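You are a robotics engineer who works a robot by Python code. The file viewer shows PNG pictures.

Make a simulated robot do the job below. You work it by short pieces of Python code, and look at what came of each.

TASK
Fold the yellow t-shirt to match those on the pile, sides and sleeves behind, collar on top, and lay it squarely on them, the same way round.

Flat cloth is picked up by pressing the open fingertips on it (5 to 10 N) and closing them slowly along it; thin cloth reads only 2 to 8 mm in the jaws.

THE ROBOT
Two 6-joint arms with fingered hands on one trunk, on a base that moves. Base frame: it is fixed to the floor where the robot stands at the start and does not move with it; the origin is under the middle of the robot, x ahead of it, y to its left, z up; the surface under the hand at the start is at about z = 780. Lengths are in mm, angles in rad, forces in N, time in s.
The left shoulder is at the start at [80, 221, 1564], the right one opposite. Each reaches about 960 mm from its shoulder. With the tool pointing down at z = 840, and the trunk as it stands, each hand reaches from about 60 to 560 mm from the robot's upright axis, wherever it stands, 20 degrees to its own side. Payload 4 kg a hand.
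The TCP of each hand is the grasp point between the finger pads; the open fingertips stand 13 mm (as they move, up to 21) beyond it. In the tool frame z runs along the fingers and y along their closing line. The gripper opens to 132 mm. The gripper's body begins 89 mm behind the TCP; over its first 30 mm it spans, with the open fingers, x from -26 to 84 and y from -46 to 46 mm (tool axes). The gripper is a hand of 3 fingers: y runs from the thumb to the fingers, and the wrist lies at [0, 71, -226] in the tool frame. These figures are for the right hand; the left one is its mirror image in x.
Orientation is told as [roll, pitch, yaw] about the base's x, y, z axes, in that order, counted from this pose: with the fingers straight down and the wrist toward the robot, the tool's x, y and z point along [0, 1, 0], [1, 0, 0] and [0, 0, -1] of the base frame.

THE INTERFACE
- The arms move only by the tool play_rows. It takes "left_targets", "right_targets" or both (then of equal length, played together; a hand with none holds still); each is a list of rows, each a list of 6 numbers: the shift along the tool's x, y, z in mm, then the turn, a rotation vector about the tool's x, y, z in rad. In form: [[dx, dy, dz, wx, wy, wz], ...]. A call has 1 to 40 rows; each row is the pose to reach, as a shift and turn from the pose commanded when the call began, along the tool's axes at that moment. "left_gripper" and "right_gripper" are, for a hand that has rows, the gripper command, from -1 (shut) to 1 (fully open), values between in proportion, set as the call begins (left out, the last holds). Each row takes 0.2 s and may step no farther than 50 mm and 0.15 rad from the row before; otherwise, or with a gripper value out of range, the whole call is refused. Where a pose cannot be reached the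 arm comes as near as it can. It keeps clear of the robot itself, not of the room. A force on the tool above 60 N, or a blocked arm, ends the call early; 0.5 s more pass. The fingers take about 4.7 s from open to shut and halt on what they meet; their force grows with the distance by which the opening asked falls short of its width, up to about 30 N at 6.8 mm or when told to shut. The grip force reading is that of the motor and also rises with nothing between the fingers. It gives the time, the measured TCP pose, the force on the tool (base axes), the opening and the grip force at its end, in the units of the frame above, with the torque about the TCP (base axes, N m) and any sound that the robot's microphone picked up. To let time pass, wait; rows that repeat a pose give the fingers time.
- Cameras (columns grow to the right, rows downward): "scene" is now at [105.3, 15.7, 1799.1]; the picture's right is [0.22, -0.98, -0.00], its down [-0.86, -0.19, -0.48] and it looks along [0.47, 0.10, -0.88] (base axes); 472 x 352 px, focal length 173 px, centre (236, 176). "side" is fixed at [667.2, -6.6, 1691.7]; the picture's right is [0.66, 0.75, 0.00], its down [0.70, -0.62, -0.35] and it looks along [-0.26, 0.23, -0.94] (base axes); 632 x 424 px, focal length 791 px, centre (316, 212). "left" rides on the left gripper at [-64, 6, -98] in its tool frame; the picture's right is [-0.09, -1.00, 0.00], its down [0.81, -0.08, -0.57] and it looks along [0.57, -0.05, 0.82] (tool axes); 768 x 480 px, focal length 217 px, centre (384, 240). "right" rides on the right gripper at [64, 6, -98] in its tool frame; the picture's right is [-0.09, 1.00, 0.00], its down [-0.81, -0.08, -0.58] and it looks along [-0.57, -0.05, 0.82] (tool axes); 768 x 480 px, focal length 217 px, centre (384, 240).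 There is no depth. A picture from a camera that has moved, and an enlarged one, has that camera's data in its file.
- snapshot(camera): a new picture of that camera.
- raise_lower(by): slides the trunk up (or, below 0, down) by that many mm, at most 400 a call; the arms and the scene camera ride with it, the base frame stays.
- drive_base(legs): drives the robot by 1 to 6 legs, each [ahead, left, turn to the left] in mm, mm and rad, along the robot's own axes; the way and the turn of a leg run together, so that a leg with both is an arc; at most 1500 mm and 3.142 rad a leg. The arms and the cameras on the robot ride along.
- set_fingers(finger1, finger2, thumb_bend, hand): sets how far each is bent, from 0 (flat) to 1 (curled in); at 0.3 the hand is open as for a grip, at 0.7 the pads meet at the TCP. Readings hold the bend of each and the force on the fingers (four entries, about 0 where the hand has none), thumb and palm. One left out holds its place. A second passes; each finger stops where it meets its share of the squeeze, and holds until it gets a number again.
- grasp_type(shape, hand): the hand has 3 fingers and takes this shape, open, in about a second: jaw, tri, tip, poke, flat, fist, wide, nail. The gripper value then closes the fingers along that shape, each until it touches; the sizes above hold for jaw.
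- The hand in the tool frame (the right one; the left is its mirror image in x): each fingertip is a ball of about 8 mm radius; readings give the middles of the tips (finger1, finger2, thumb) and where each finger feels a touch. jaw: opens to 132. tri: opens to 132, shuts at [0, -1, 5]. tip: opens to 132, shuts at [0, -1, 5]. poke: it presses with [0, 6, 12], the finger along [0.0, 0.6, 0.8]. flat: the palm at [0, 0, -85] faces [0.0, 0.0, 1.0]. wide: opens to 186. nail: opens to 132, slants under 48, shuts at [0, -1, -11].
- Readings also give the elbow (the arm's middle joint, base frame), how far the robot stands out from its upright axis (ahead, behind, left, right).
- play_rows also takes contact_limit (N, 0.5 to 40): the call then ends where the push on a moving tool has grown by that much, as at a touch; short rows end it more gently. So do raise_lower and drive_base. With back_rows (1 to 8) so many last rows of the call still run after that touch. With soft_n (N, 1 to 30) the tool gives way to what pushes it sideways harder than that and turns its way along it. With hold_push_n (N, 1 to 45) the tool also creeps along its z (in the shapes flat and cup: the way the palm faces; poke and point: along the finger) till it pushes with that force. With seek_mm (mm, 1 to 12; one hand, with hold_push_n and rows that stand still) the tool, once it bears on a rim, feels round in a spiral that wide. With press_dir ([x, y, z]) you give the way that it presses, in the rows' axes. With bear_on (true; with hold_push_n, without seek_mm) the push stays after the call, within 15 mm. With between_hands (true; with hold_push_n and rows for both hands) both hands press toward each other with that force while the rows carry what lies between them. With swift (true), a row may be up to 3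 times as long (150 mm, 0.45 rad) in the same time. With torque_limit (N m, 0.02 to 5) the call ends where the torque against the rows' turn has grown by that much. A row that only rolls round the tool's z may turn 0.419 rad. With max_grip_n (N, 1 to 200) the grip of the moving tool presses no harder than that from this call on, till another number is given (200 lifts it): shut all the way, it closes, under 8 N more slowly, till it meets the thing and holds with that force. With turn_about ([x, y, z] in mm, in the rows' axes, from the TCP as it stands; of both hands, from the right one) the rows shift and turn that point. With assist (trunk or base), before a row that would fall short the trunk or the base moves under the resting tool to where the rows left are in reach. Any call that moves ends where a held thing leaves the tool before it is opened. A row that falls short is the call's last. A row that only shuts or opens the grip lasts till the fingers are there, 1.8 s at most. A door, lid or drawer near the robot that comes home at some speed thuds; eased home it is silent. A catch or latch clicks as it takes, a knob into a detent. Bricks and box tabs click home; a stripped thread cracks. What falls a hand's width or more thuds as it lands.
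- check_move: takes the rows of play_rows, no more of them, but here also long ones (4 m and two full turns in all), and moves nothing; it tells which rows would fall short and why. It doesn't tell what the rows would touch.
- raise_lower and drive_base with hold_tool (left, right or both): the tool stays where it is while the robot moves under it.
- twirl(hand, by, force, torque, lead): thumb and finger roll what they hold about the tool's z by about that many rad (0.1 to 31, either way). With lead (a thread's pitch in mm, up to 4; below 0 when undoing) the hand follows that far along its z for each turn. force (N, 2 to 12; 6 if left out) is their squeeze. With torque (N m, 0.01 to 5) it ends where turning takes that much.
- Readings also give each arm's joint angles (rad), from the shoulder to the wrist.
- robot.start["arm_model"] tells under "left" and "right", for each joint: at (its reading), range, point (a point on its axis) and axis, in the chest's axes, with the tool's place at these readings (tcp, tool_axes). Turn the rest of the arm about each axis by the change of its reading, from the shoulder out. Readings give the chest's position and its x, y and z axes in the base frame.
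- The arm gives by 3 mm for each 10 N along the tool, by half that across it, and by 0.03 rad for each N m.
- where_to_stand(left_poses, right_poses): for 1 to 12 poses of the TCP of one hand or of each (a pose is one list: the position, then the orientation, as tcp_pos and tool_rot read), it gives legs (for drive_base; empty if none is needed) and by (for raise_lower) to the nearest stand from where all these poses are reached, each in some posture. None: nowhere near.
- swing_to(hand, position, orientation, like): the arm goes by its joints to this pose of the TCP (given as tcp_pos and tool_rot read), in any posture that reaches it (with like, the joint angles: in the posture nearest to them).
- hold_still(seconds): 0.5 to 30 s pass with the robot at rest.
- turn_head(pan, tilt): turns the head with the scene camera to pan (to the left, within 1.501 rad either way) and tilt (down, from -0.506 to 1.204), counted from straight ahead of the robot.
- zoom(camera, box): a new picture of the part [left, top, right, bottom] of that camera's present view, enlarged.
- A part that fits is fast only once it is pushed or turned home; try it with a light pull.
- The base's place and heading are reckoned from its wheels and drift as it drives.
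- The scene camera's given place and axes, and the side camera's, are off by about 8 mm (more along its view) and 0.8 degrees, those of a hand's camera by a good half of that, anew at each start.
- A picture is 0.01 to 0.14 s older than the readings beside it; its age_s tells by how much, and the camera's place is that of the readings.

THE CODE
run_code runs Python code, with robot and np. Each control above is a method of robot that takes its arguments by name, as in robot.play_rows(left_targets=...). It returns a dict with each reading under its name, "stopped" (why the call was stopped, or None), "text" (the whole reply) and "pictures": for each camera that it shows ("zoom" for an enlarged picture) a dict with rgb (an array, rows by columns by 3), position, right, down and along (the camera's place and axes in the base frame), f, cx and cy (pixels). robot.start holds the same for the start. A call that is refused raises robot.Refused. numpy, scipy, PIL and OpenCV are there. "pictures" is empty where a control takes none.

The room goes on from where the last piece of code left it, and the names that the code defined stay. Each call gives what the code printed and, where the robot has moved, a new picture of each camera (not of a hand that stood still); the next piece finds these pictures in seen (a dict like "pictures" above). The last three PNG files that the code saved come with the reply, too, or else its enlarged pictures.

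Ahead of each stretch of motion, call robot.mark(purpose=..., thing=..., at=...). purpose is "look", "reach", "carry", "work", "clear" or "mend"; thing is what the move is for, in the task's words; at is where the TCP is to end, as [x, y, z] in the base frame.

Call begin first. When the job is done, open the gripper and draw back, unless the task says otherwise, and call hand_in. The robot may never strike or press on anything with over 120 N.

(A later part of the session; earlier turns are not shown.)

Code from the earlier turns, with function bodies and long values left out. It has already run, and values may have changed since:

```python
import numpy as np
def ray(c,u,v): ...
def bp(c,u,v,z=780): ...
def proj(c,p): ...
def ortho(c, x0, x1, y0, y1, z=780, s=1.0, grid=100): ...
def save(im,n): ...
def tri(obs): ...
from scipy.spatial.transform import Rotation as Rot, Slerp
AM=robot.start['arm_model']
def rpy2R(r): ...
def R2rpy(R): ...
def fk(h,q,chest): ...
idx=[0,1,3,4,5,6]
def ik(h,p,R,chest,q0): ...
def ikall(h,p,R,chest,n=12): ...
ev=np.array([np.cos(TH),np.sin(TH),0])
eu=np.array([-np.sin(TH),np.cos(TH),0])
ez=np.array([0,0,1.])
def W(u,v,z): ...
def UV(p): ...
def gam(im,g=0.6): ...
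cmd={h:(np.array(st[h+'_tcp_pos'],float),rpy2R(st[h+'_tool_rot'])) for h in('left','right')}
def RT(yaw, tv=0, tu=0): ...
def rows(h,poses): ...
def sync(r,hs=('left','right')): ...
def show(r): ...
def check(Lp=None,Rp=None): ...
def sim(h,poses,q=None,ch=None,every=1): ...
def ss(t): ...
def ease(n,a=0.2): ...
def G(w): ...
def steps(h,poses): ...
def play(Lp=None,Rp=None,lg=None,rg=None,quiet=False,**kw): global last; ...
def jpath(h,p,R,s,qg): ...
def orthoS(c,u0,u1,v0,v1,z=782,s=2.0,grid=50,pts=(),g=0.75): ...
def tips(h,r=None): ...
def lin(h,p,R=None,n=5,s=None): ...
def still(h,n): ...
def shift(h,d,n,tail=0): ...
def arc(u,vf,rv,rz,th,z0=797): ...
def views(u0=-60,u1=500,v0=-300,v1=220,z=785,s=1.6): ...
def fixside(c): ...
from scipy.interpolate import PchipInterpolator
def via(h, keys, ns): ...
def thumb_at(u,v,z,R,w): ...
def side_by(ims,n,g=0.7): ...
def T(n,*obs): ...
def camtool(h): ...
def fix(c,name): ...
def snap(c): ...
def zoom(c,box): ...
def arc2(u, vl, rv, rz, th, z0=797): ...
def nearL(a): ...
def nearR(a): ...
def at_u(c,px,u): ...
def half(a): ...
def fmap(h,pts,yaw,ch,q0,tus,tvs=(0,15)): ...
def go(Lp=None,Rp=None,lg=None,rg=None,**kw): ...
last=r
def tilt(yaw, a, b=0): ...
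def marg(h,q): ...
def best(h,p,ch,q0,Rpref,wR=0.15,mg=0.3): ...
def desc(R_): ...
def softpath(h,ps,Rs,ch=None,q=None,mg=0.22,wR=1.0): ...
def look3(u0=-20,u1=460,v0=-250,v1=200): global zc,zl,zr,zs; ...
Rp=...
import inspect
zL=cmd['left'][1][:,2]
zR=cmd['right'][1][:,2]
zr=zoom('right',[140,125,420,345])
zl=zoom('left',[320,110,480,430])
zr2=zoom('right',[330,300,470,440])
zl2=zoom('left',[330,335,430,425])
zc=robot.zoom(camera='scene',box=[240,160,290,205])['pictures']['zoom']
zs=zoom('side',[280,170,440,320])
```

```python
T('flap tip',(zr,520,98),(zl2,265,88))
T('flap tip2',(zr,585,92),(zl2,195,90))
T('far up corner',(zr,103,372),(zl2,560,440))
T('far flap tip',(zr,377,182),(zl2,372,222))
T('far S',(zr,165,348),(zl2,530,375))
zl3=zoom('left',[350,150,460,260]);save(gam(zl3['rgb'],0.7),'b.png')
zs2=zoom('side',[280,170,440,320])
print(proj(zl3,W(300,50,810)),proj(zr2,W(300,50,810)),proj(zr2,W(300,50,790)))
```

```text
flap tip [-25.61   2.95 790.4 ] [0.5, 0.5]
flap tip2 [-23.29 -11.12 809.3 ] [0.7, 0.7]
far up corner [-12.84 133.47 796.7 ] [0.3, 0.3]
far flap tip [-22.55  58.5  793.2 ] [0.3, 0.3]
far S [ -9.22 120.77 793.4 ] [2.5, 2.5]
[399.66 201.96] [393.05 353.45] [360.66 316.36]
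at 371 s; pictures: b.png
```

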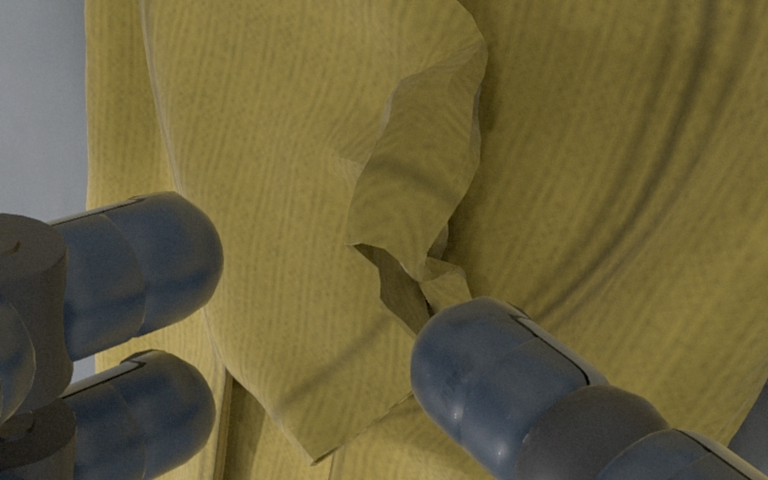

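```python
T('peak',(zl3,348,243),(zr2,416,378))
T('peak2',(zl3,420,282),(zr2,398,388))
T('lower cuff tip',(zl3,315,463),(zs2,222,358))
T('armpit',(zl3,230,372),(zs2,160,297))
for z in (795,805,815,825): print(z,UV(bp(zl3,348,243,z)),UV(bp(zl3,483,45,z)),UV(bp(zl3,460,268,z)))
print(tips('left'),tips('right'))
print(AM['left']['range'],AM['right']['range'])
```

```text
peak [295.68  50.31 823.9 ] [0.5, 0.5]
peak2 [293.21  60.51 820.3 ] [3.3, 3.3]
lower cuff tip [225.97  37.21 800.9 ] [0.4, 0.4]
armpit [232.69   2.91 798.9 ] [1.0, 1.0]
795 [278.81  29.36 795.  ] [325.87  49.55 795.  ] [285.88  56.89 795.  ]
805 [284.69  36.81 805.  ] [328.55  55.63 805.  ] [291.28  62.48 805.  ]
815 [290.56  44.27 815.  ] [331.23  61.71 815.  ] [296.68  68.06 815.  ]
825 [296.44  51.72 825.  ] [333.9  67.8 825. ] [302.07  73.65 825.  ]
[[310.42  59.6  872.27]
 [286.19  61.75 871.75]
 [301.13  89.74 843.51]] [[-10.72   6.26 866.51]
 [ 13.03   9.36 863.79]
 [ -5.36  38.04 837.92]]
[[-1.8675, 1.8675], [-1.15192, 2.16421], [0.0, 0.0], [0.03491, 2.56563], [-2.86234, 2.86234], [-2.00713, 2.00713], [-3.00197, 3.00197]] [[-1.8675, 1.8675], [-1.15192, 2.16421], [0.0, 0.0], [0.03491, 2.56563], [-2.86234, 2.86234], [-2.00713, 2.00713], [-3.00197, 3.00197]]
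at 371 s; pictures: none, as the robot has not moved
```

```python
c=zoom('left',[380,190,600,360]);save(gam(c['rgb'],0.7),'a.png')
pL=np.array(last['left_tcp_pos']);RL=rpy2R(last['left_tool_rot'])
def intool(c,px,py,x=0):
    o=RL.T@(c['position']-pL);d=RL.T@ray(c,px,py);return (o+d*(x-o[0])/d[0]).round(1)
ch=np.array(last['chest position'])
qL=np.array(last['left_joint angles']);qR=np.array(last['right_joint angles'])
for nm,p,R in [('hem',W(8,97,803),RT(90)),('top',W(190,92,960),RT(90,0,-15)),('end',W(365,90,825),RT(90,0,-35)),('pinch2',W(355,95,815),RT(90))]:
    print('L',nm,[q[idx].round(2) for q in ikall('left',p,R,ch)])
for nm,p,R in [('hem',W(3,-28,803),RT(-90)),('top',W(190,-33,960),RT(-90,0,-10)),('end',W(365,-35,825),RT(-90,0,-20)),('pinch2',W(355,-42,815),RT(-90))]:
    print('R',nm,[q[idx].round(2) for q in ikall('right',p,R,ch)])
```

```text
L hem [array([-0.35,  0.56,  0.76,  0.68, -1.  ,  1.89]), array([-0.35,  0.56,  0.76, -2.46,  1.  , -1.25])]
L top [array([ 0.08,  0.23,  1.66,  0.94, -1.62,  1.93]), array([ 0.08,  0.23,  1.66, -2.2 ,  1.62, -1.22])]
L end [array([ 0.59,  0.34,  0.93, -1.93,  1.81, -1.95]), array([ 0.59,  0.34,  0.93,  1.21, -1.81,  1.19])]
L pinch2 [array([ 0.32,  0.21,  1.33, -2.45,  1.6 , -1.64]), array([ 0.32,  0.21,  1.33,  0.7 , -1.6 ,  1.5 ])]
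R hem [array([-0.17,  0.17,  1.35, -2.45,  1.58, -1.66]), array([-0.17,  0.17,  1.35,  0.7 , -1.58,  1.49])]
R top [array([-0.67,  0.3 ,  1.66,  0.48, -1.72,  2.12]), array([-0.67,  0.3 ,  1.66, -2.66,  1.72, -1.02])]
R end [array([-1.01,  0.74,  0.55,  0.29, -1.06,  2.22]), array([-1.01,  0.74,  0.55, -2.85,  1.06, -0.93])]
R pinch2 [array([-0.89,  0.46,  0.97,  0.63, -1.06,  2.  ]), array([-0.89,  0.46,  0.97, -2.51,  1.06, -1.14])]
at 371 s; pictures: a.png
```

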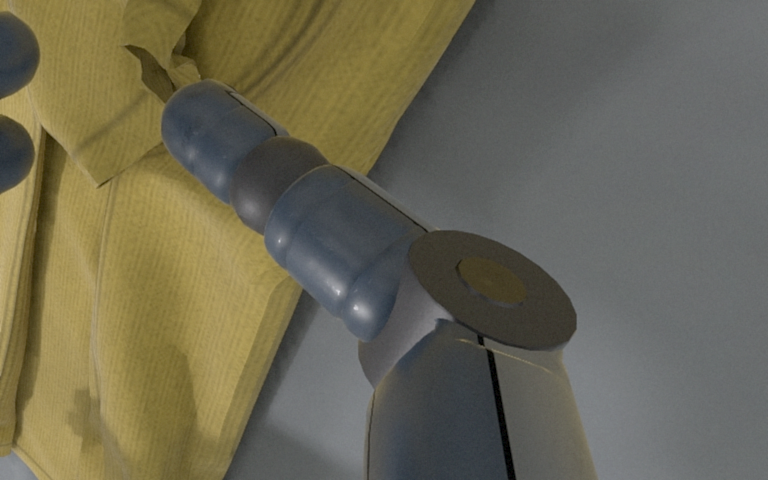

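```python
print('tip',intool(c,200,120,0),'disc',intool(c,490,282,-10),intool(c,576,325,-10),intool(c,410,255,-10),'mid',intool(c,285,185,0))
def slerp_yaw(h,keys,ns):
    # keys: (u,v,z,yaw,tv,tu); smooth path in these parameters
    K=np.array(keys,float);Tt=np.r_[0,np.cumsum(ns)].astype(float)
    f=PchipInterpolator(np.r_[-1,Tt,Tt[-1]+1],np.vstack([K[0],K,K[-1]]))
    return [(W(*k[:3]),RT(*k[3:])) for k in f(np.arange(1,int(Tt[-1])+1))]
def chk(Lp=None,Rp=None):
    a={}
    if Lp is not None:a['left_targets']=rows('left',Lp)
    if Rp is not None:a['right_targets']=rows('right',Rp)
    try: print(robot.check_move(**a)['text'])
    except Exception as e: print('refused',e)
P=lambda u,v,z,y,tv=0,tu=0:(W(u,v,z),RT(y,tv,tu))
Lpre=[P(250,90,880,-90),P(150,97,880,0),P(8,97,860,90),P(8,97,803,90)]
Rpre=[P(0,0,880,90),P(0,-20,880,0),P(3,-28,860,-90),P(3,-28,803,-90)]
for tl,tr in[(0,0),(-35,-10),(-35,-20),(-45,-30)]:
    print(tl,tr)
    chk(Lpre+[P(190,92,960,90,0,tl/2),P(365,90,825,90,0,tl)],Rpre+[P(190,-33,960,-90,0,tr/2),P(365,-35,825,-90,0,tr)])
```

```text
tip [  0.  -20.    5.3] disc [-10.  -48.8 -45. ] [-10.  -56.3 -51.3] [-10.  -39.8 -40.9] mid [  0.  -32.5 -14.4]
0 0
left hand would fall short: row 2, 3, 4, 5, 6 (row 2: joint 5 at its end (1 is at the shoulder); short by 93.0 mm and 1.518 rad; another posture of the arm reaches the last pose; with assist the robot looks for a place from which the rows are in reach)
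right hand would fall short: row 2, 3, 4, 5, 6 (row 2: joint 5 at its end (1 is at the shoulder); short by 17.0 mm and 1.292 rad; the last pose is in reach with the trunk moved by 50.0 mm; with assist the robot looks for a place from which the rows are in reach)
left fingertips at the last pose, as now bent (base frame): [[531.0, 327.0, 821.0], [507.0, 321.0, 820.0], [529.0, 284.0, 821.0]]
right fingertips at the last pose, as now bent (base frame): [[420.0, 258.0, 820.0], [396.0, 252.0, 820.0], [398.0, 295.0, 821.0]]
-35 -10
left hand would fall short: row 2, 3, 4, 5, 6 (row 2: joint 5 at its end (1 is at the shoulder); short by 93.0 mm and 1.518 rad; another posture of the arm reaches the last pose; with assist the robot looks for a place from which the rows are in reach)
right hand would fall short: row 2, 3, 4, 5, 6 (row 2: joint 5 at its end (1 is at the shoulder); short by 17.0 mm and 1.292 rad; the last pose is in reach with the trunk moved by -350.0 mm; with assist the robot looks for a place from which the rows are in reach)
left fingertips at the last pose, as now bent (base frame): [[532.0, 321.0, 810.0], [509.0, 315.0, 810.0], [529.0, 285.0, 834.0]]
right fingertips at the last pose, as now bent (base frame): [[420.0, 258.0, 823.0], [397.0, 252.0, 824.0], [398.0, 294.0, 817.0]]
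-35 -20
left hand would fall short: row 2, 3, 4, 5, 6 (row 2: joint 5 at its end (1 is at the shoulder); short by 93.0 mm and 1.518 rad; another posture of the arm reaches the last pose; with assist the robot looks for a place from which the rows are in reach)
right hand would fall short: row 2, 3, 4, 5, 6 (row 2: joint 5 at its end (1 is at the shoulder); short by 17.0 mm and 1.292 rad; the last pose is in reach with the trunk moved by -350.0 mm; with assist the robot looks for a place from which the rows are in reach)
left fingertips at the last pose, as now bent (base frame): [[532.0, 321.0, 810.0], [509.0, 315.0, 810.0], [529.0, 285.0, 834.0]]
right fingertips at the last pose, as now bent (base frame): [[420.0, 258.0, 827.0], [397.0, 252.0, 827.0], [399.0, 292.0, 814.0]]
-45 -30
left hand would fall short: row 2, 3, 4, 5, 6 (row 2: joint 5 at its end (1 is at the shoulder); short by 93.0 mm and 1.518 rad; another posture of the arm reaches the last pose; with assist the robot looks for a place from which the rows are in reach)
right hand would fall short: row 2, 3, 4, 5, 6 (row 2: joint 5 at its end (1 is at the shoulder); short by 17.0 mm and 1.292 rad; no clear posture reaches the last pose from here; it does with the base 0.0 mm ahead and 200.0 to the left; with assist the robot looks for a place from which the rows are in reach)
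left fingertips at the last pose, as now bent (base frame): [[533.0, 318.0, 808.0], [510.0, 312.0, 808.0], [528.0, 287.0, 837.0]]
right fingertips at the last pose, as now bent (base frame): [[420.0, 258.0, 831.0], [396.0, 252.0, 831.0], [399.0, 290.0, 811.0]]
at 371 s; pictures: scene, side
```

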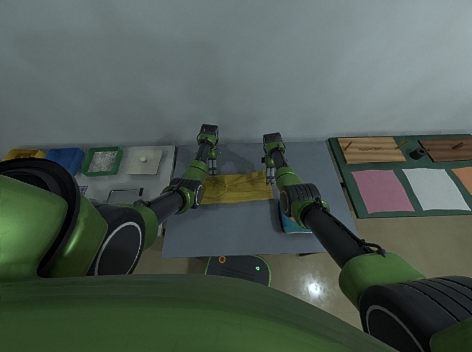

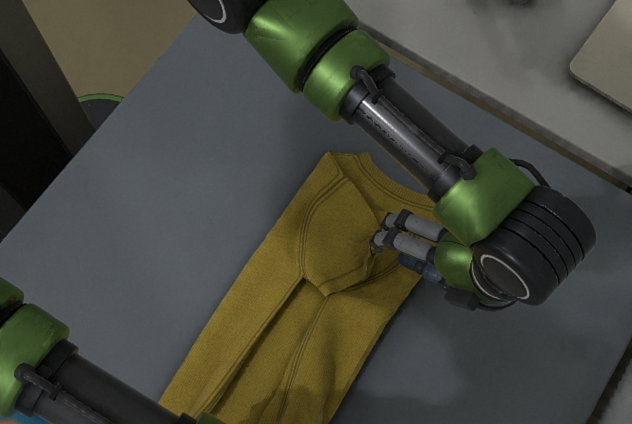

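```python
def qline(h,q0,q1,s):
    out=[]
    for t in s:
        pp,RR,_=fk(h,q0+(q1-q0)*t,ch);out.append((pp,Rot.from_matrix(RR).as_matrix()))
    return out
def Q(*a):
    q=np.zeros(7);q[idx]=a;return q
qL1,e=ik('left',*P(8,97,860,90),ch,Q(-.35,.56,.76,.68,-1,1.89));print(qL1,e)
qR1,e=ik('right',*P(3,-28,860,-90),ch,Q(-.17,.17,1.35,.7,-1.58,1.49));print(qR1,e)
s=np.linspace(0,1,9)[1:]
Lpre=qline('left',qL,qL1,s)+[P(8,97,803,90)];Rpre=qline('right',qR,qR1,s)+[P(3,-28,803,-90)]
for a,b in zip(Lpre,Rpre): print(UV(a[0]).round(),UV(b[0]).round())
for tl,tr in[(0,0),(-35,-10),(-35,-20),(-45,-30)]:
    print(tl,tr)
    chk(Lpre+[P(190,92,960,90,0,tl/2),P(365,90,825,90,0,tl)],Rpre+[P(190,-33,960,-90,0,tr/2),P(365,-35,825,-90,0,tr)])
```

```text
[-0.35  0.5   0.    1.03  0.61 -1.17  2.03] 1.7876043062480856e-13
[-0.17  0.16  0.    1.53  0.7  -1.71  1.6 ] 3.6445564042664437e-13
[204.  95. 865.] [ 58.  32. 856.]
[125. 135. 875.] [ 96.  62. 861.]
[ 74. 182. 888.] [104.  99. 870.]
[ 52. 220. 897.] [ 84. 124. 875.]
[ 50. 235. 894.] [ 50. 125. 871.]
[ 52. 217. 879.] [ 17.  96. 862.]
[ 41. 168. 863.] [ -1.  42. 855.]
[  8.  97. 860.] [  3. -28. 860.]
[  8.  97. 803.] [  3. -28. 803.]
0 0
every row is in reach
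left fingertips at the last pose, as now bent (base frame): [[531.0, 327.0, 821.0], [507.0, 321.0, 820.0], [529.0, 284.0, 821.0]]
right fingertips at the last pose, as now bent (base frame): [[420.0, 258.0, 820.0], [396.0, 252.0, 820.0], [398.0, 295.0, 821.0]]
-35 -10
every row is in reach
left fingertips at the last pose, as now bent (base frame): [[532.0, 321.0, 810.0], [509.0, 315.0, 810.0], [529.0, 285.0, 834.0]]
right fingertips at the last pose, as now bent (base frame): [[420.0, 258.0, 823.0], [397.0, 252.0, 824.0], [398.0, 294.0, 817.0]]
-35 -20
every row is in reach
left fingertips at the last pose, as now bent (base frame): [[532.0, 321.0, 810.0], [509.0, 315.0, 810.0], [529.0, 285.0, 834.0]]
right fingertips at the last pose, as now bent (base frame): [[420.0, 258.0, 827.0], [397.0, 252.0, 827.0], [399.0, 292.0, 814.0]]
-45 -30
right hand would fall short: row 11 (row 11: the arm is stretched; short by 16.0 mm and 0.017 rad; no clear posture reaches the last pose from here; it does with the base 0.0 mm ahead and 200.0 to the left; with assist the robot looks for a place from which the rows are in reach)
left fingertips at the last pose, as now bent (base frame): [[533.0, 318.0, 808.0], [510.0, 312.0, 808.0], [528.0, 287.0, 837.0]]
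right fingertips at the last pose, as now bent (base frame): [[420.0, 258.0, 831.0], [396.0, 252.0, 831.0], [399.0, 290.0, 811.0]]
at 371 s; pictures: scene, side
```

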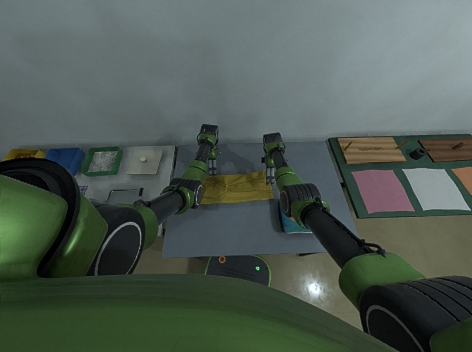

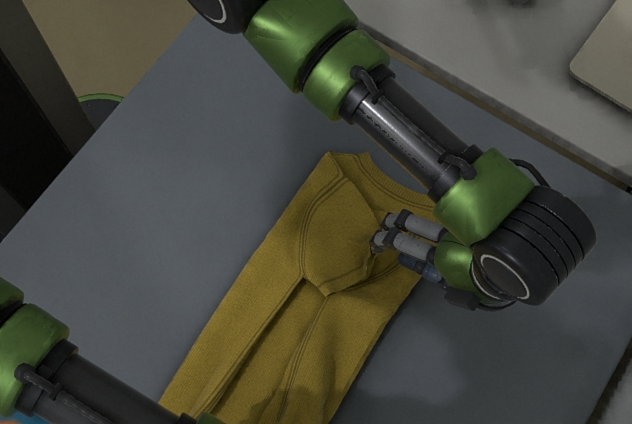

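```python
pR=np.array(last['right_tcp_pos']);RR_=rpy2R(last['right_tool_rot'])
for n,a,b in [('tip',(528,238),(215,250)),('mid',(480,275),(242,338)),('disc',(328,348),(302,466))]:
    p,e=tri([(zr,*a),(zl2,*b)]);print(n,(RR_.T@(p-pR)).round(1),e)
def segd(a,b,c_,d):
    t=np.linspace(0,1,15)[:,None];A=a+(b-a)*t;B=c_+(d-c_)*t
    return np.linalg.norm(A[:,None]-B[None],axis=2).min()
def body(h,q,ch):
    p,R,pts=fk(h,q,ch);sx=1 if h=='right' else -1
    return {'up':(pts[1],pts[3],60),'fore':(pts[3],pts[5],45),'wrist':(pts[5],pts[5],60),'hand':(pts[5],p+R@np.array([0,0,-100]),42),
            'cam':(p+R@np.array([sx*64,6,-98]),p+R@np.array([sx*64,6,-125]),24),'fing':(p+R@np.array([0,0,-100]),p,28)}
def clear2(Lp,Rp,qL,qR,ch,every=3):
    worst=(1e9,)
    for i,(a,b) in enumerate(zip(Lp,Rp)):
        qL0,qR0=qL,qR
        qL,e1=ik('left',*a,ch,qL);qR,e2=ik('right',*b,ch,qR)
        A=body('left',qL,ch);B=body('right',qR,ch)
        m=min((segd(x[0],x[1],y[0],y[1])-x[2]-y[2],k,l) for k,x in A.items() for l,y in B.items())
        if m[0]<worst[0]: worst=(*m,i)
        if i%every==0 or i==len(Lp)-1 or e1+e2>1: print(i,'err %.0f %.0f'%(e1,e2),qL[idx].round(2),qR[idx].round(2),'clr %.0f %s %s'%m,'dq %.2f %.2f'%(abs(qL-qL0).max(),abs(qR-qR0).max()))
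    print('worst',worst);return qL,qR
for tl,tr in[(0,0),(-35,-10),(-40,-20),(-45,-25)]:
    print(tl,tr)
    clear2([P(8,97,803,90),P(190,92,960,90,0,tl/2),P(365,90,825,90,0,tl)],[P(3,-28,803,-90),P(190,-33,960,-90,0,tr/2),P(365,-35,825,-90,0,tr)],qL1,qR1,ch,1)
```

```text
tip [ -1.4 -20.9   4.2] [1.4, 1.4]
mid [  0.8 -30.9 -14.5] [0.1, 0.1]
disc [  5.4 -52.6 -39.4] [1.0, 1.0]
0 0
0 err 0 0 [-0.35  0.56  0.76  0.68 -1.    1.89] [-0.17  0.17  1.35  0.7  -1.58  1.49] clr -4 hand cam dq 0.27 0.18
1 err 0 0 [-0.04  0.28  1.67  0.67 -1.69  2.03] [-0.59  0.26  1.7   0.66 -1.66  2.07] clr -5 hand cam dq 0.91 0.59
2 err 0 0 [ 0.34  0.2   1.38  0.7  -1.64  1.51] [-0.9   0.49  0.95  0.63 -1.06  2.02] clr -5 hand cam dq 0.52 0.75
worst (np.float64(-4.710849588807832), 'hand', 'cam', 1)
-35 -10
0 err 0 0 [-0.35  0.56  0.76  0.68 -1.    1.89] [-0.17  0.17  1.35  0.7  -1.58  1.49] clr -4 hand cam dq 0.27 0.18
1 err 0 0 [ 0.1   0.22  1.65  0.99 -1.61  1.91] [-0.63  0.28  1.68  0.57 -1.69  2.1 ] clr 1 hand cam dq 0.89 0.61
2 err 0 0 [ 0.59  0.34  0.93  1.21 -1.81  1.19] [-0.95  0.59  0.81  0.45 -1.09  2.13] clr 12 hand cam dq 0.72 0.87
worst (np.float64(-4.021286074321054), 'hand', 'cam', 0)
-40 -20
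0 err 0 0 [-0.35  0.56  0.76  0.68 -1.    1.89] [-0.17  0.17  1.35  0.7  -1.58  1.49] clr -4 hand cam dq 0.27 0.18
1 err 0 0 [ 0.12  0.22  1.64  1.03 -1.61  1.88] [-0.67  0.3   1.66  0.48 -1.72  2.12] clr -1 hand cam dq 0.88 0.64
2 err 0 0 [ 0.61  0.39  0.8   1.26 -1.84  1.12] [-1.01  0.74  0.55  0.29 -1.06  2.22] clr 7 hand cam dq 0.83 1.11
worst (np.float64(-4.021286074321054), 'hand', 'cam', 0)
-45 -25
0 err 0 0 [-0.35  0.56  0.76  0.68 -1.    1.89] [-0.17  0.17  1.35  0.7  -1.58  1.49] clr -4 hand cam dq 0.27 0.18
1 err 0 0 [ 0.14  0.21  1.63  1.08 -1.6   1.86] [-0.69  0.31  1.65  0.44 -1.73  2.13] clr -1 hand cam dq 0.87 0.65
2 err 0 2 [ 0.63  0.46  0.63  1.31 -1.87  1.04] [-1.03  0.91  0.21  0.23 -0.94  2.23] clr 9 hand cam dq 0.99 1.44
worst (np.float64(-4.021286074321054), 'hand', 'cam', 0)
at 371 s; pictures: none, as the robot has not moved
```

```python
R0=cmd['left'][1]
robot.mark(purpose='work',thing='yellow t-shirt sleeve',at=W(297,92,845).tolist())
Lp=via('left',[(W(298,-14,858),R0),(W(297,12,827),R0),(W(297,70,823.5),R0),(W(295,95,848),R0)],[5,4,6,3])
r=go(Lp)
look3()
```

```text
t 375.1 stopped None chest [5.0, 0.9, 1444.1]
left uvz [294.32  95.25 847.5 ] rot [  -2.9  -44.3 -161.5] F [-0.5, 0.6, -0.6] w 24.3 gf 0.2 q [0.07, 0.578, 0.0, 0.84, -0.019, -1.494, -2.918]
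   tips [[-12.0, 20.8, 5.3], [12.3, 20.2, 4.2], [-0.5, -20.3, 4.8]] ff [0.1, 0.0, 0.0, 0.0, 0.1, 0.1]
right uvz [ -2.32  25.86 855.7 ] rot [   8.1  -41.6 -177.7] F [0.3, -2.0, 1.6] w 25.8 gf 0.0 q [-0.325, 0.679, 0.0, 0.693, -0.099, -1.422, -2.932]
   tips [[11.7, 20.2, 4.9], [-12.4, 19.8, 4.8], [-0.2, -21.2, 4.7]] ff [0.0, 0.1, 0.0, 0.0, 0.0, 0.1]
at 375 s; pictures: scene, left, side, b.png, a.png, c.png
```

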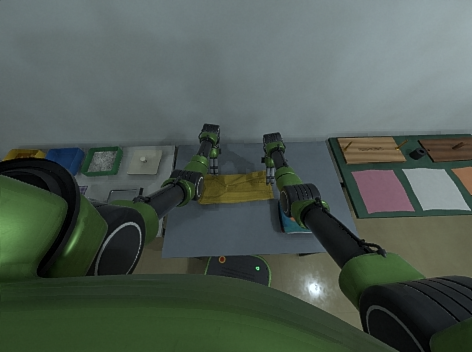

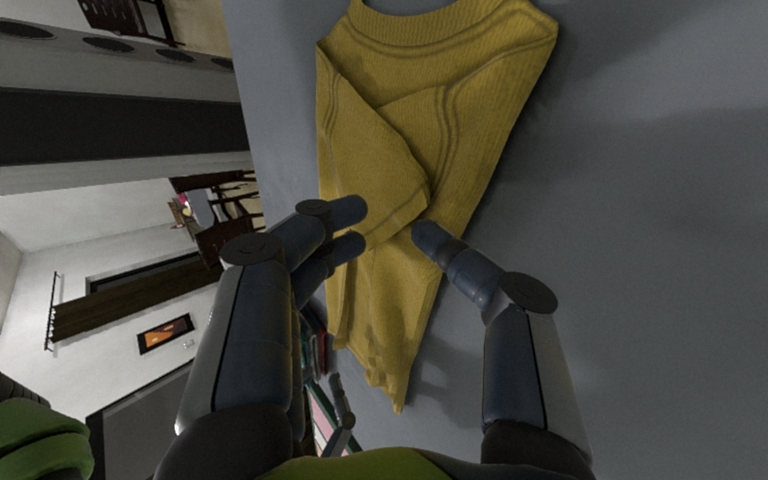

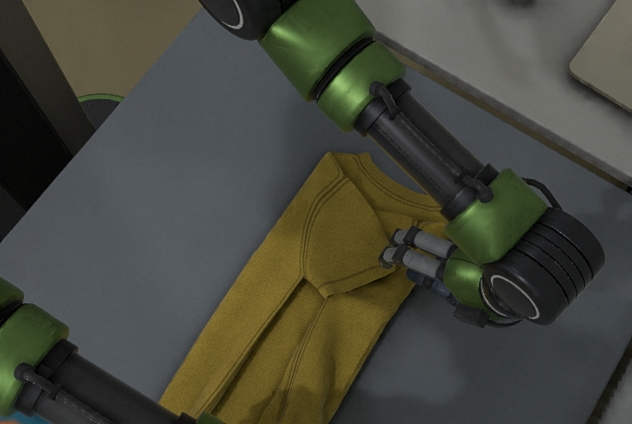

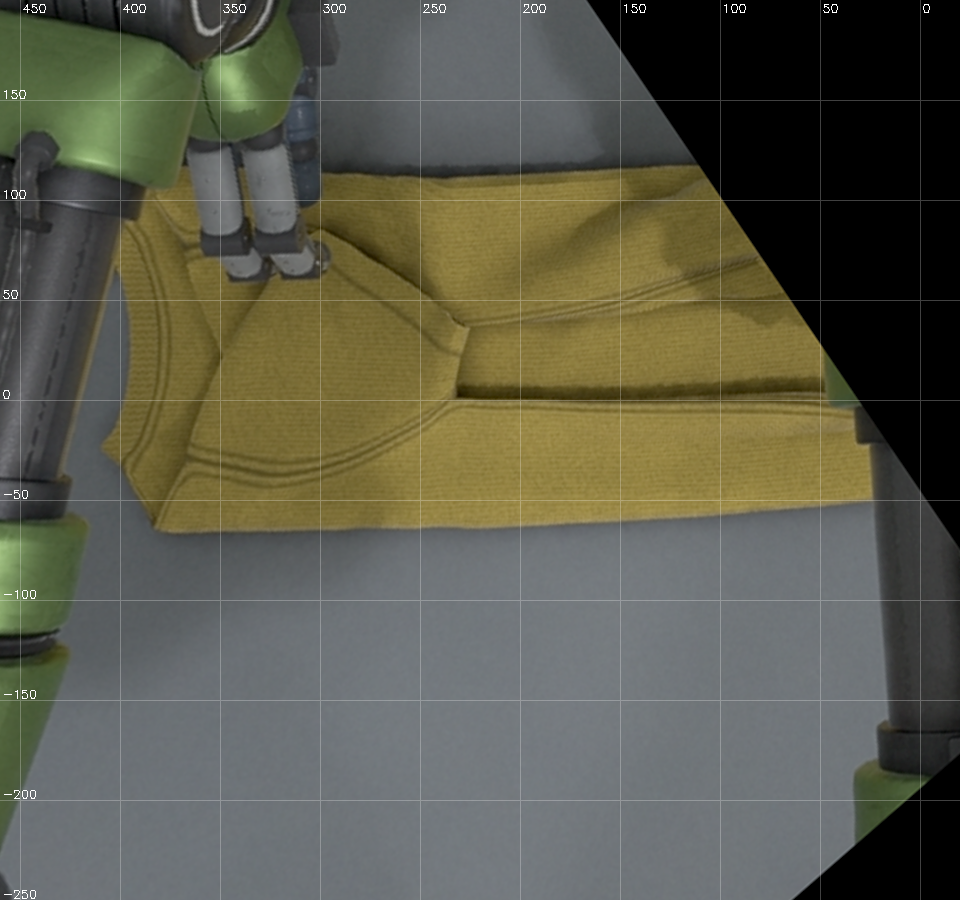

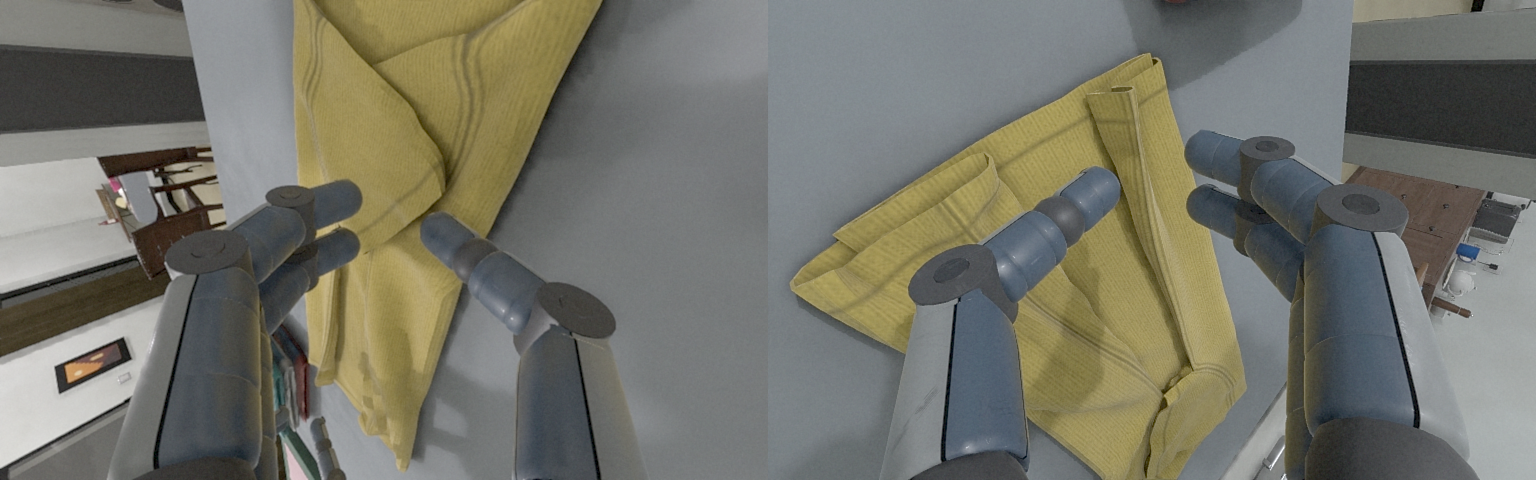

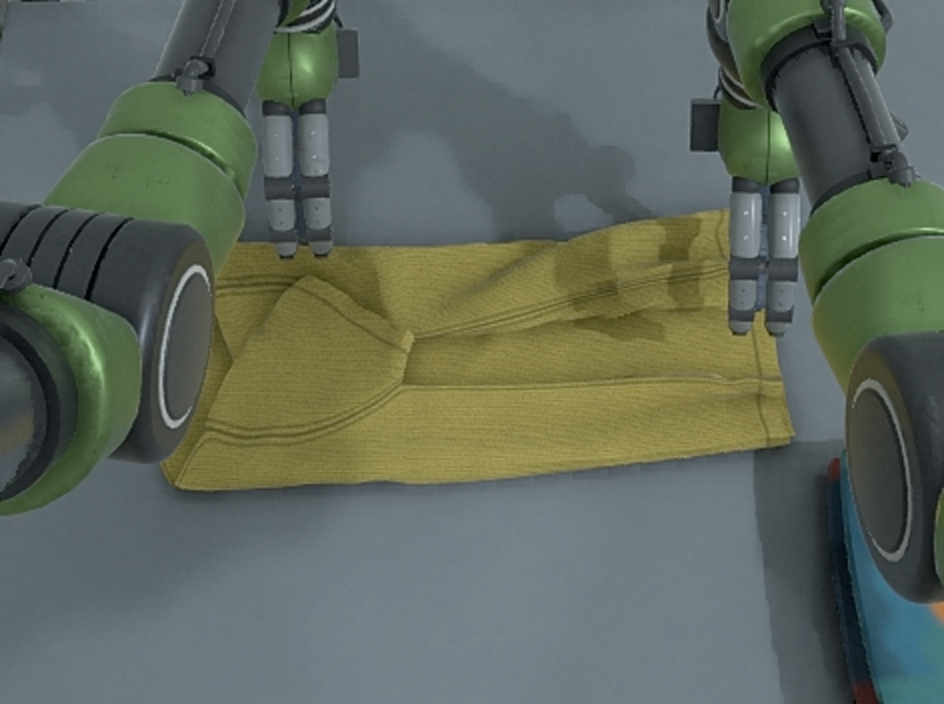

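```python
def PR(yaw,tv=0,tu=0,a=-2): return RT(yaw,tv,tu)@Rot.from_rotvec([-np.radians(a),0,0]).as_matrix()
ch=np.array(last['chest position'])
qL=np.array(last['left_joint angles']);qR=np.array(last['right_joint angles'])
n=40;s=ease(n,0.18)
gL=(W(9,100,848),PR(90,-4));gR=(W(3,-30,848),PR(-90,4))
JL=jpath('left',*gL,s,qL1);JR=jpath('right',*gR,s,qR1)
def hybrid(h,J,g,s,bump,k=0.25):
    p0=cmd[h][0];out=[]
    for (pj,Rj),t in zip(J,s):
        pl=p0+(g[0]-p0)*t+np.asarray(bump)*np.sin(np.pi*t)
        out.append((pl*(1-k)+pj*k,Rj))
    return out
Lp=hybrid('left',JL,gL,s,ez*25+eu*40);Rp=hybrid('right',JR,gR,s,ez*25-ev*20-eu*20)
print(steps('left',Lp),steps('right',Rp))
clear2(Lp,Rp,qL,qR,ch,3)
print(np.array([np.r_[UV(a[0]),UV(b[0])] for a,b in zip(Lp,Rp)])[::3].round())
chk(Lp,Rp)
```

```text
Traceback (most recent call last):
  File "code160", line 6, in <module>
    JL=jpath('left',*gL,s,qL1);JR=jpath('right',*gR,s,qR1)
                                  ~~~~~^^^^^^^^^^^^^^^^^^^
  File "code10", line 5, in jpath
    q1,e=ik(h,p,R,ch,qg);assert e<1,e
                                ^^^
AssertionError: 165.2040754642746
at 375 s; pictures: none, as the robot has not moved
```

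```python
print(qR1,qL1,ch)
print(ik('right',*gR,ch,qR1))
print(ik('right',*P(3,-28,860,-90),ch,qR1))
print([q.round(2) for q in ikall('right',*gR,ch)])
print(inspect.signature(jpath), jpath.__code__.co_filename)
```

```text
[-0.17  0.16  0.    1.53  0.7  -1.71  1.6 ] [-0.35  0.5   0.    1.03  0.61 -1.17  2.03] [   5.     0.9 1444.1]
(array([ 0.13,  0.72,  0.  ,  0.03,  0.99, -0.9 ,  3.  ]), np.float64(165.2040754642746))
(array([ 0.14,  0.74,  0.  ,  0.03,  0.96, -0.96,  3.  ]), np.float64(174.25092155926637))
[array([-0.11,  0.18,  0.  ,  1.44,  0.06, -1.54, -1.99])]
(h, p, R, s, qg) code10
at 375 s; pictures: none, as the robot has not moved
```

```python
R0=np.array([[0,1,0],[1,0,0],[0,0,-1.]]).T
import types,builtins
used={}
for k,f in list(globals().items()):
    if isinstance(f,types.FunctionType) and f.__code__.co_filename.startswith('code'):
        def names(co):
            import dis
            s_={i.argval for i in dis.get_instructions(co) if i.opname=='LOAD_GLOBAL'}
            for x in co.co_consts:
                if isinstance(x,types.CodeType): s_|=names(x)
            return s_
        for nm in names(f.__code__):
            if nm in globals() and not isinstance(globals()[nm],(types.FunctionType,types.ModuleType,type)): used.setdefault(nm,[]).append(k)
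for k,v in used.items(): print(k,type(globals()[k]).__name__,v[:6])
sync(last)
print(UV(cmd['left'][0]),np.abs(cmd['left'][1]-RT(-177,-44)).max(),UV(cmd['right'][0]),np.abs(cmd['right'][1]-RT(171,-42)).max())
```

```text
R0 ndarray ['rpy2R', 'R2rpy']
AM dict ['fk', 'ik', 'ikall', 'marg', 'best']
idx list ['ik', 'sim', 'marg', 'best', 'Q', 'clear2']
eu ndarray ['W', 'UV', 'RT', 'orthoS', 'fixside', 'at_u']
O ndarray ['W', 'UV', 'orthoS']
ev ndarray ['W', 'UV', 'RT', 'orthoS', 'fixside', 'desc']
ez ndarray ['W', 'orthoS']
TH float64 ['RT']
cmd dict ['rows', 'sync', 'play', 'steps', 'jpath', 'lin']
robot Robot ['play', 'check', 'snap', '_snap', 'zoom', 'go']
last dict ['sim', 'jpath', 'tips', 'camtool', 'f', 'fix']
OFF dict ['fix']
nn ndarray ['arc2']
zl dict ['look3']
zs dict ['look3']
zc dict ['look3']
zr dict ['look3']
RL ndarray ['intool']
pL ndarray ['intool']
ch ndarray ['qline']
[294.32  95.25 847.5 ] 0.004671814923383755 [ -2.32  25.86 855.7 ] 0.002991112156873088
at 375 s; pictures: none, as the robot has not moved
```

```python
n=40;s=ease(n,0.18)
gL=(W(9,100,848),PR(90,-4));gR=(W(3,-30,848),PR(-90,4))
JL=jpath('left',*gL,s,qL1);JR=jpath('right',*gR,s,qR1)
def hybrid(h,J,g,s,bump,k=0.25):
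    p0=cmd[h][0];out=[]
    for (pj,Rj),t in zip(J,s):
        pl=p0+(g[0]-p0)*t+np.asarray(bump)*np.sin(np.pi*t)
        out.append((pl*(1-k)+pj*k,Rj))
    return out
Lp=hybrid('left',JL,gL,s,ez*25+eu*40);Rp=hybrid('right',JR,gR,s,ez*25-ev*20-eu*20)
print(steps('left',Lp),steps('right',Rp))
clear2(Lp,Rp,qL,qR,ch,3)
print(np.array([np.r_[UV(a[0]),UV(b[0])] for a,b in zip(Lp,Rp)])[::3].round())
chk(Lp,Rp)
```

```text
(np.float64(11.41428907501756), 0.14876189091387682) (np.float64(4.516197722108321), 0.1461470532171361)
0 err 0 0 [ 0.07  0.6   0.79 -0.02 -1.47 -2.91] [-0.32  0.7   0.64 -0.1  -1.4  -2.92] clr 174 wrist wrist dq 0.05 0.06
3 err 0 0 [ 0.08  0.58  0.84  0.   -1.48 -2.78] [-0.29  0.66  0.72 -0.07 -1.43 -2.81] clr 199 wrist wrist dq 0.06 0.05
6 err 0 0 [ 0.11  0.52  0.95  0.05 -1.51 -2.49] [-0.23  0.57  0.88 -0.01 -1.5  -2.54] clr 213 fing fing dq 0.12 0.10
9 err 0 0 [ 0.13  0.43  1.09  0.12 -1.55 -2.09] [-0.16  0.46  1.07  0.06 -1.58 -2.18] clr 185 fing fing dq 0.14 0.12
12 err 0 0 [ 0.13  0.33  1.23  0.19 -1.57 -1.66] [-0.1   0.34  1.24  0.13 -1.64 -1.81] clr 164 fing fing dq 0.15 0.13
15 err 0 0 [ 0.11  0.24  1.35  0.26 -1.57 -1.21] [-0.07  0.23  1.38  0.21 -1.69 -1.41] clr 148 fing fing dq 0.16 0.14
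18 err 0 0 [ 0.04  0.18  1.43  0.32 -1.56 -0.72] [-0.05  0.14  1.5   0.29 -1.71 -0.99] clr 138 fing fing dq 0.17 0.14
21 err 0 0 [-0.05  0.14  1.48  0.39 -1.52 -0.2 ] [-0.06  0.06  1.59  0.37 -1.72 -0.55] clr 121 cam fing dq 0.17 0.15
24 err 0 0 [-0.14  0.16  1.47  0.44 -1.47  0.32] [-0.09  0.02  1.65  0.45 -1.72 -0.09] clr 94 cam cam dq 0.17 0.15
27 err 0 0 [-0.23  0.22  1.41  0.49 -1.41  0.82] [-0.13  0.01  1.67  0.53 -1.71  0.36] clr 72 hand cam dq 0.16 0.15
30 err 0 0 [-0.29  0.32  1.29  0.55 -1.34  1.29] [-0.15  0.03  1.66  0.6  -1.69  0.8 ] clr 37 hand cam dq 0.15 0.14
33 err 0 0 [-0.31  0.43  1.11  0.62 -1.25  1.68] [-0.16  0.07  1.61  0.68 -1.67  1.2 ] clr 19 hand cam dq 0.12 0.12
36 err 0 0 [-0.32  0.52  0.96  0.68 -1.18  1.91] [-0.16  0.1   1.56  0.72 -1.66  1.44] clr 16 hand cam dq 0.06 0.06
39 err 0 0 [-0.32  0.56  0.9   0.7  -1.16  1.98] [-0.15  0.12  1.54  0.74 -1.65  1.52] clr 16 hand cam dq 0.01 0.01
worst (np.float64(15.870937129154896), 'hand', 'cam', 36)
[[294.  95. 848.  -2.  26. 856.]
 [284.  96. 849.   0.  23. 857.]
 [262.  99. 854.   6.  17. 860.]
 [234. 105. 860.  10.  14. 864.]
 [208. 113. 867.  12.  13. 869.]
 [185. 122. 872.  11.  14. 873.]
 [163. 129. 875.   8.  14. 874.]
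 [142. 134. 874.   3.  12. 873.]
 [120. 134. 871.  -2.   8. 870.]
 [ 96. 130. 865.  -5.   1. 865.]
 [ 68. 122. 858.  -5.  -8. 858.]
 [ 38. 111. 852.  -2. -20. 852.]
 [ 16. 103. 849.   1. -27. 849.]
 [  9. 100. 848.   3. -30. 848.]]
every row is in reach
left fingertips at the last pose, as now bent (base frame): [[626.0, -16.0, 842.0], [603.0, -22.0, 843.0], [625.0, -58.0, 845.0]]
right fingertips at the last pose, as now bent (base frame): [[514.0, -92.0, 843.0], [490.0, -98.0, 842.0], [492.0, -55.0, 845.0]]
at 375 s; pictures: scene, side
```

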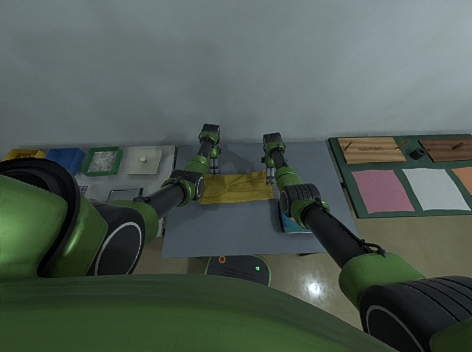

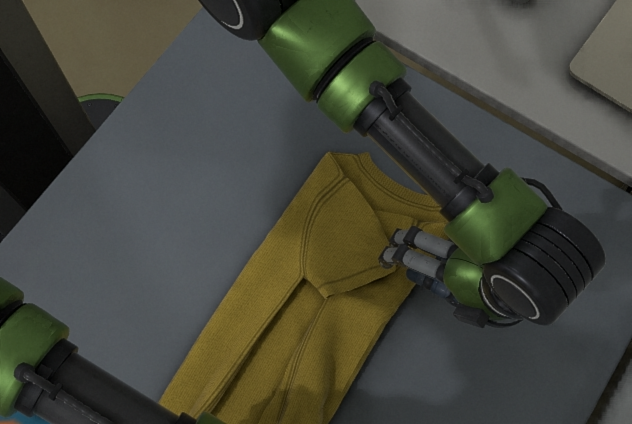

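```python
robot.mark(purpose='reach',thing='yellow t-shirt hem',at=W(3,-30,803).tolist())
r=go(Lp,Rp)
def lookh(zz=790,u0=-80,u1=140,v0=-110,v1=180):
    global zl,zr
    zl=zoom('left',[184,40,584,440]);zr=zoom('right',[184,40,584,440])
    tp=[t for h in('left','right') for t in tips(h)]
    side_by([orthoS(zl,u0,u1,v0,v1,z=zz,s=3,pts=tp),orthoS(zr,u0,u1,v0,v1,z=zz,s=3,pts=tp)],'b.png',1)
    side_by([zl['rgb'],zr['rgb']],'a.png',0.6)
lookh()
```

```text
t 384.3 stopped None chest [3.9, -0.5, 1444.1]
left uvz [  8.65  98.68 848.1 ] rot [  3.7   1.7 104. ] F [2.3, 0.5, -1.3] w 24.3 gf 0.0 q [-0.326, 0.539, 0.0, 0.941, 0.688, -1.175, 1.99]
   tips [[-12.0, 20.8, 5.3], [12.3, 20.2, 4.2], [-0.5, -20.3, 4.8]] ff [0.0, 0.0, 0.0, 0.0, 0.0, 0.1]
right uvz [  2.59 -29.43 848.5 ] rot [  4.    2.3 -75.7] F [-0.1, 0.1, 0.0] w 25.8 gf 0.1 q [-0.154, 0.112, 0.0, 1.56, 0.744, -1.655, 1.52]
   tips [[11.7, 20.2, 4.9], [-12.4, 19.8, 4.8], [-0.2, -21.2, 4.7]] ff [0.0, 0.0, 0.1, 0.0, 0.1, 0.0]
at 384 s; pictures: scene, right, left, side, b.png, a.png
```

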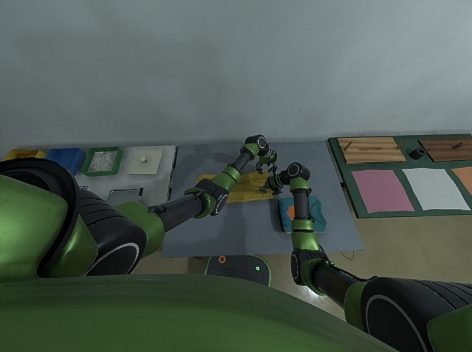

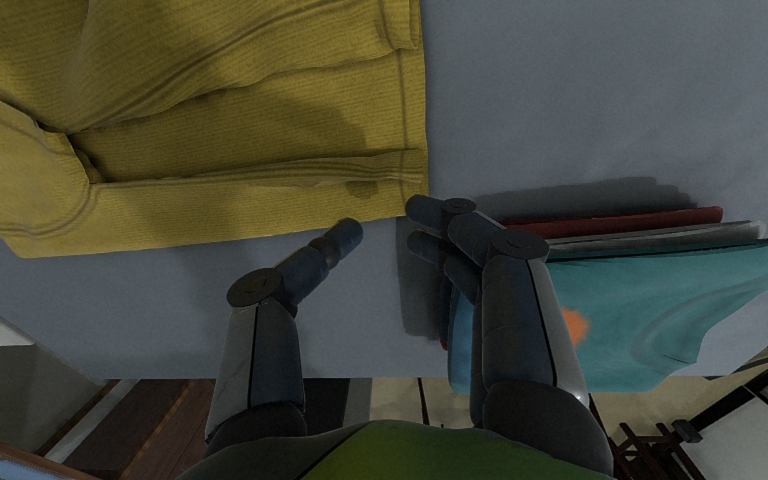

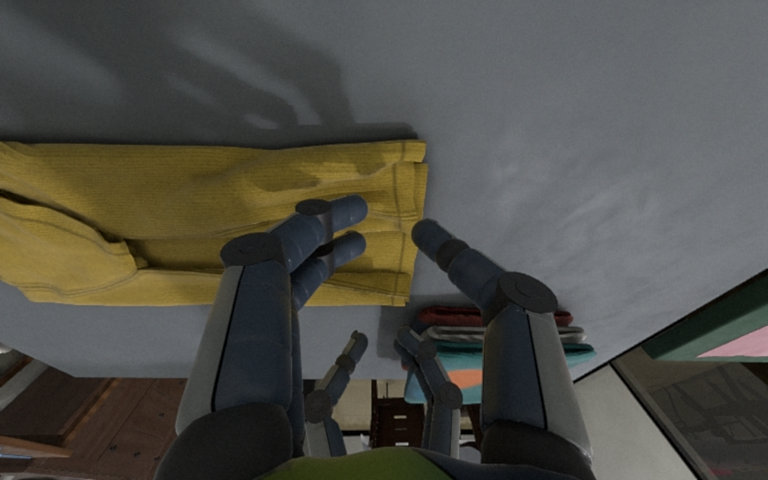

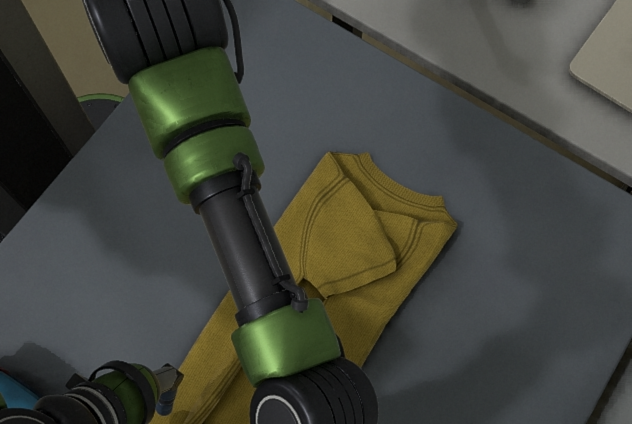

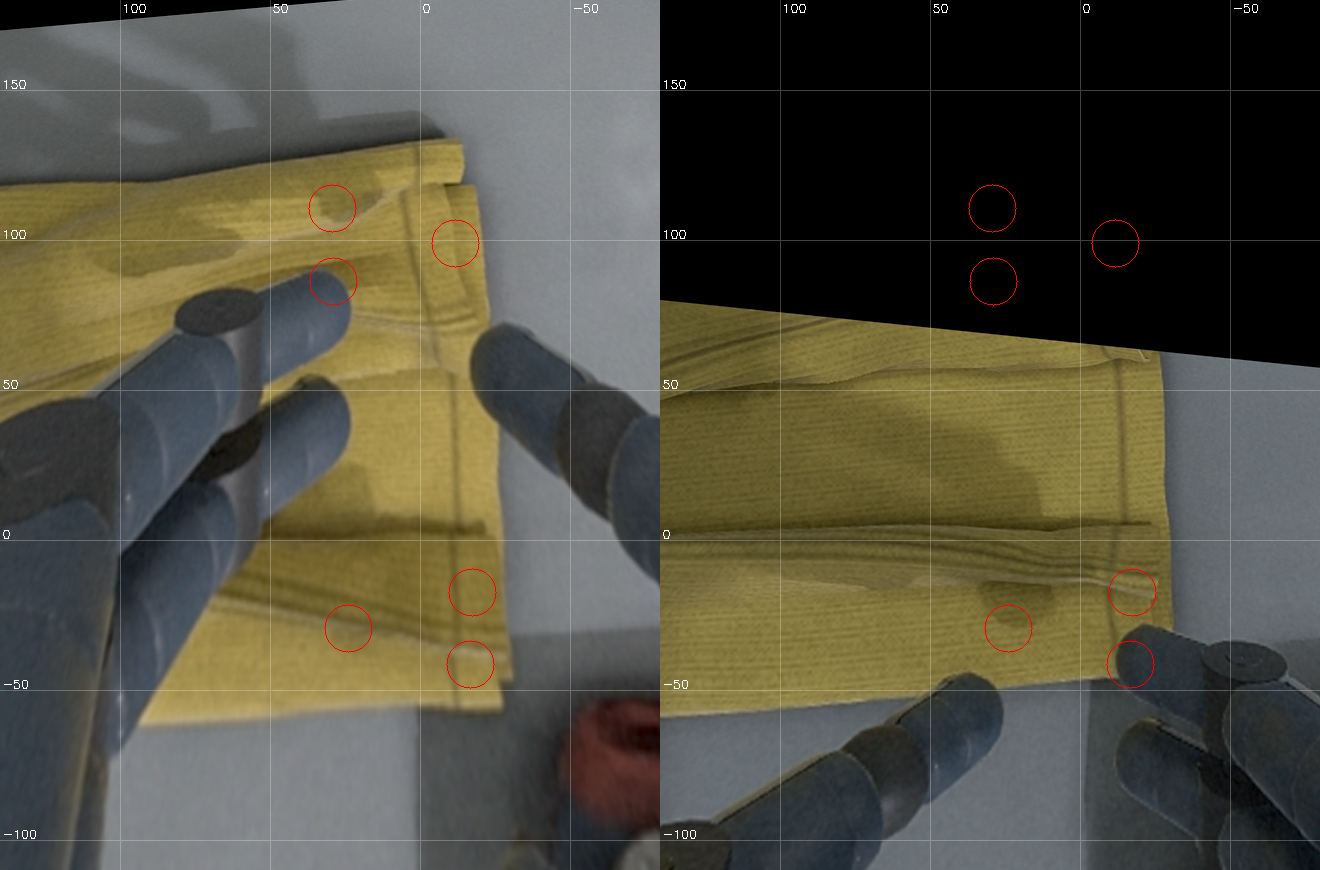

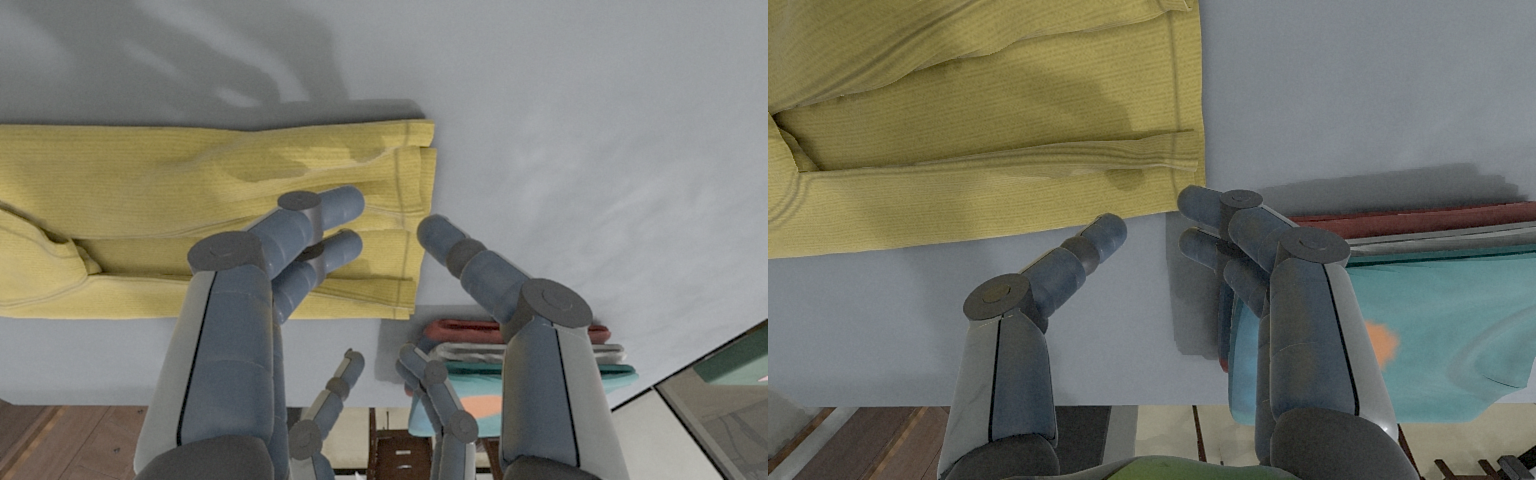

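```python
r=go(lin('left',W(16,102,806),None,6),lin('right',W(5,-27,807),None,6))
r=play(still('left',5),still('right',5),hold_push_n=7)
print(tips('left').round(1),tips('right').round(1))
lookh(786)
```

```text
t 386.2 stopped None chest [3.9, -0.5, 1444.1]
left uvz [ 16.74 100.93 806.  ] rot [  3.8   1.7 104. ] F [2.1, 0.8, -0.8] w 24.3 gf 0.1 q [-0.312, 0.581, 0.0, 0.742, 0.74, -1.065, 1.864]
   tips [[-12.0, 20.8, 5.3], [12.3, 20.2, 4.2], [-0.5, -20.3, 4.8]] ff [0.1, 0.0, 0.1, 0.0, 0.0, 0.0]
right uvz [  4.18 -26.34 807.5 ] rot [  4.    2.3 -75.7] F [-0.2, 0.1, 0.1] w 25.8 gf 0.0 q [-0.157, 0.127, 0.0, 1.419, 0.74, -1.56, 1.44]
   tips [[11.7, 20.2, 4.9], [-12.4, 19.8, 4.8], [-0.2, -21.2, 4.7]] ff [0.1, 0.1, 0.0, 0.0, 0.0, 0.0]
t 387.8 stopped None chest [1.2, -0.2, 1444.3]
left uvz [ 15.34 101.19 797.2 ] rot [  3.5   1.7 104. ] F [0.2, 1.7, 10.9] w 24.7 gf 0.0 q [-0.314, 0.614, 0.0, 0.653, 0.763, -1.021, 1.819]
   tips [[-12.0, 20.8, 5.3], [12.3, 20.2, 4.2], [-0.5, -20.3, 4.8]] ff [0.0, 0.1, 0.0, 0.0, 0.0, 0.0]
right uvz [  5.25 -26.48 798.4 ] rot [  4.1   2.1 -75.7] F [-1.1, -0.7, 5.9] w 24.7 gf 0.0 q [-0.161, 0.134, 0.0, 1.381, 0.738, -1.534, 1.421]
   tips [[12.0, 19.2, 5.1], [-12.4, 19.8, 4.8], [-0.2, -21.2, 4.7]] ff [0.1, 0.0, 0.0, 0.0, 0.0, 0.1]
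[[ 35.9 112.9 790.6]
 [ 35.5  88.7 793.2]
 [ -5.1 101.3 793. ]] [[-13.8 -14.1 793.5]
 [-14.4 -38.5 792. ]
 [ 26.6 -26.4 794.5]]
at 388 s; pictures: scene, right, left, side, b.png, a.png
```

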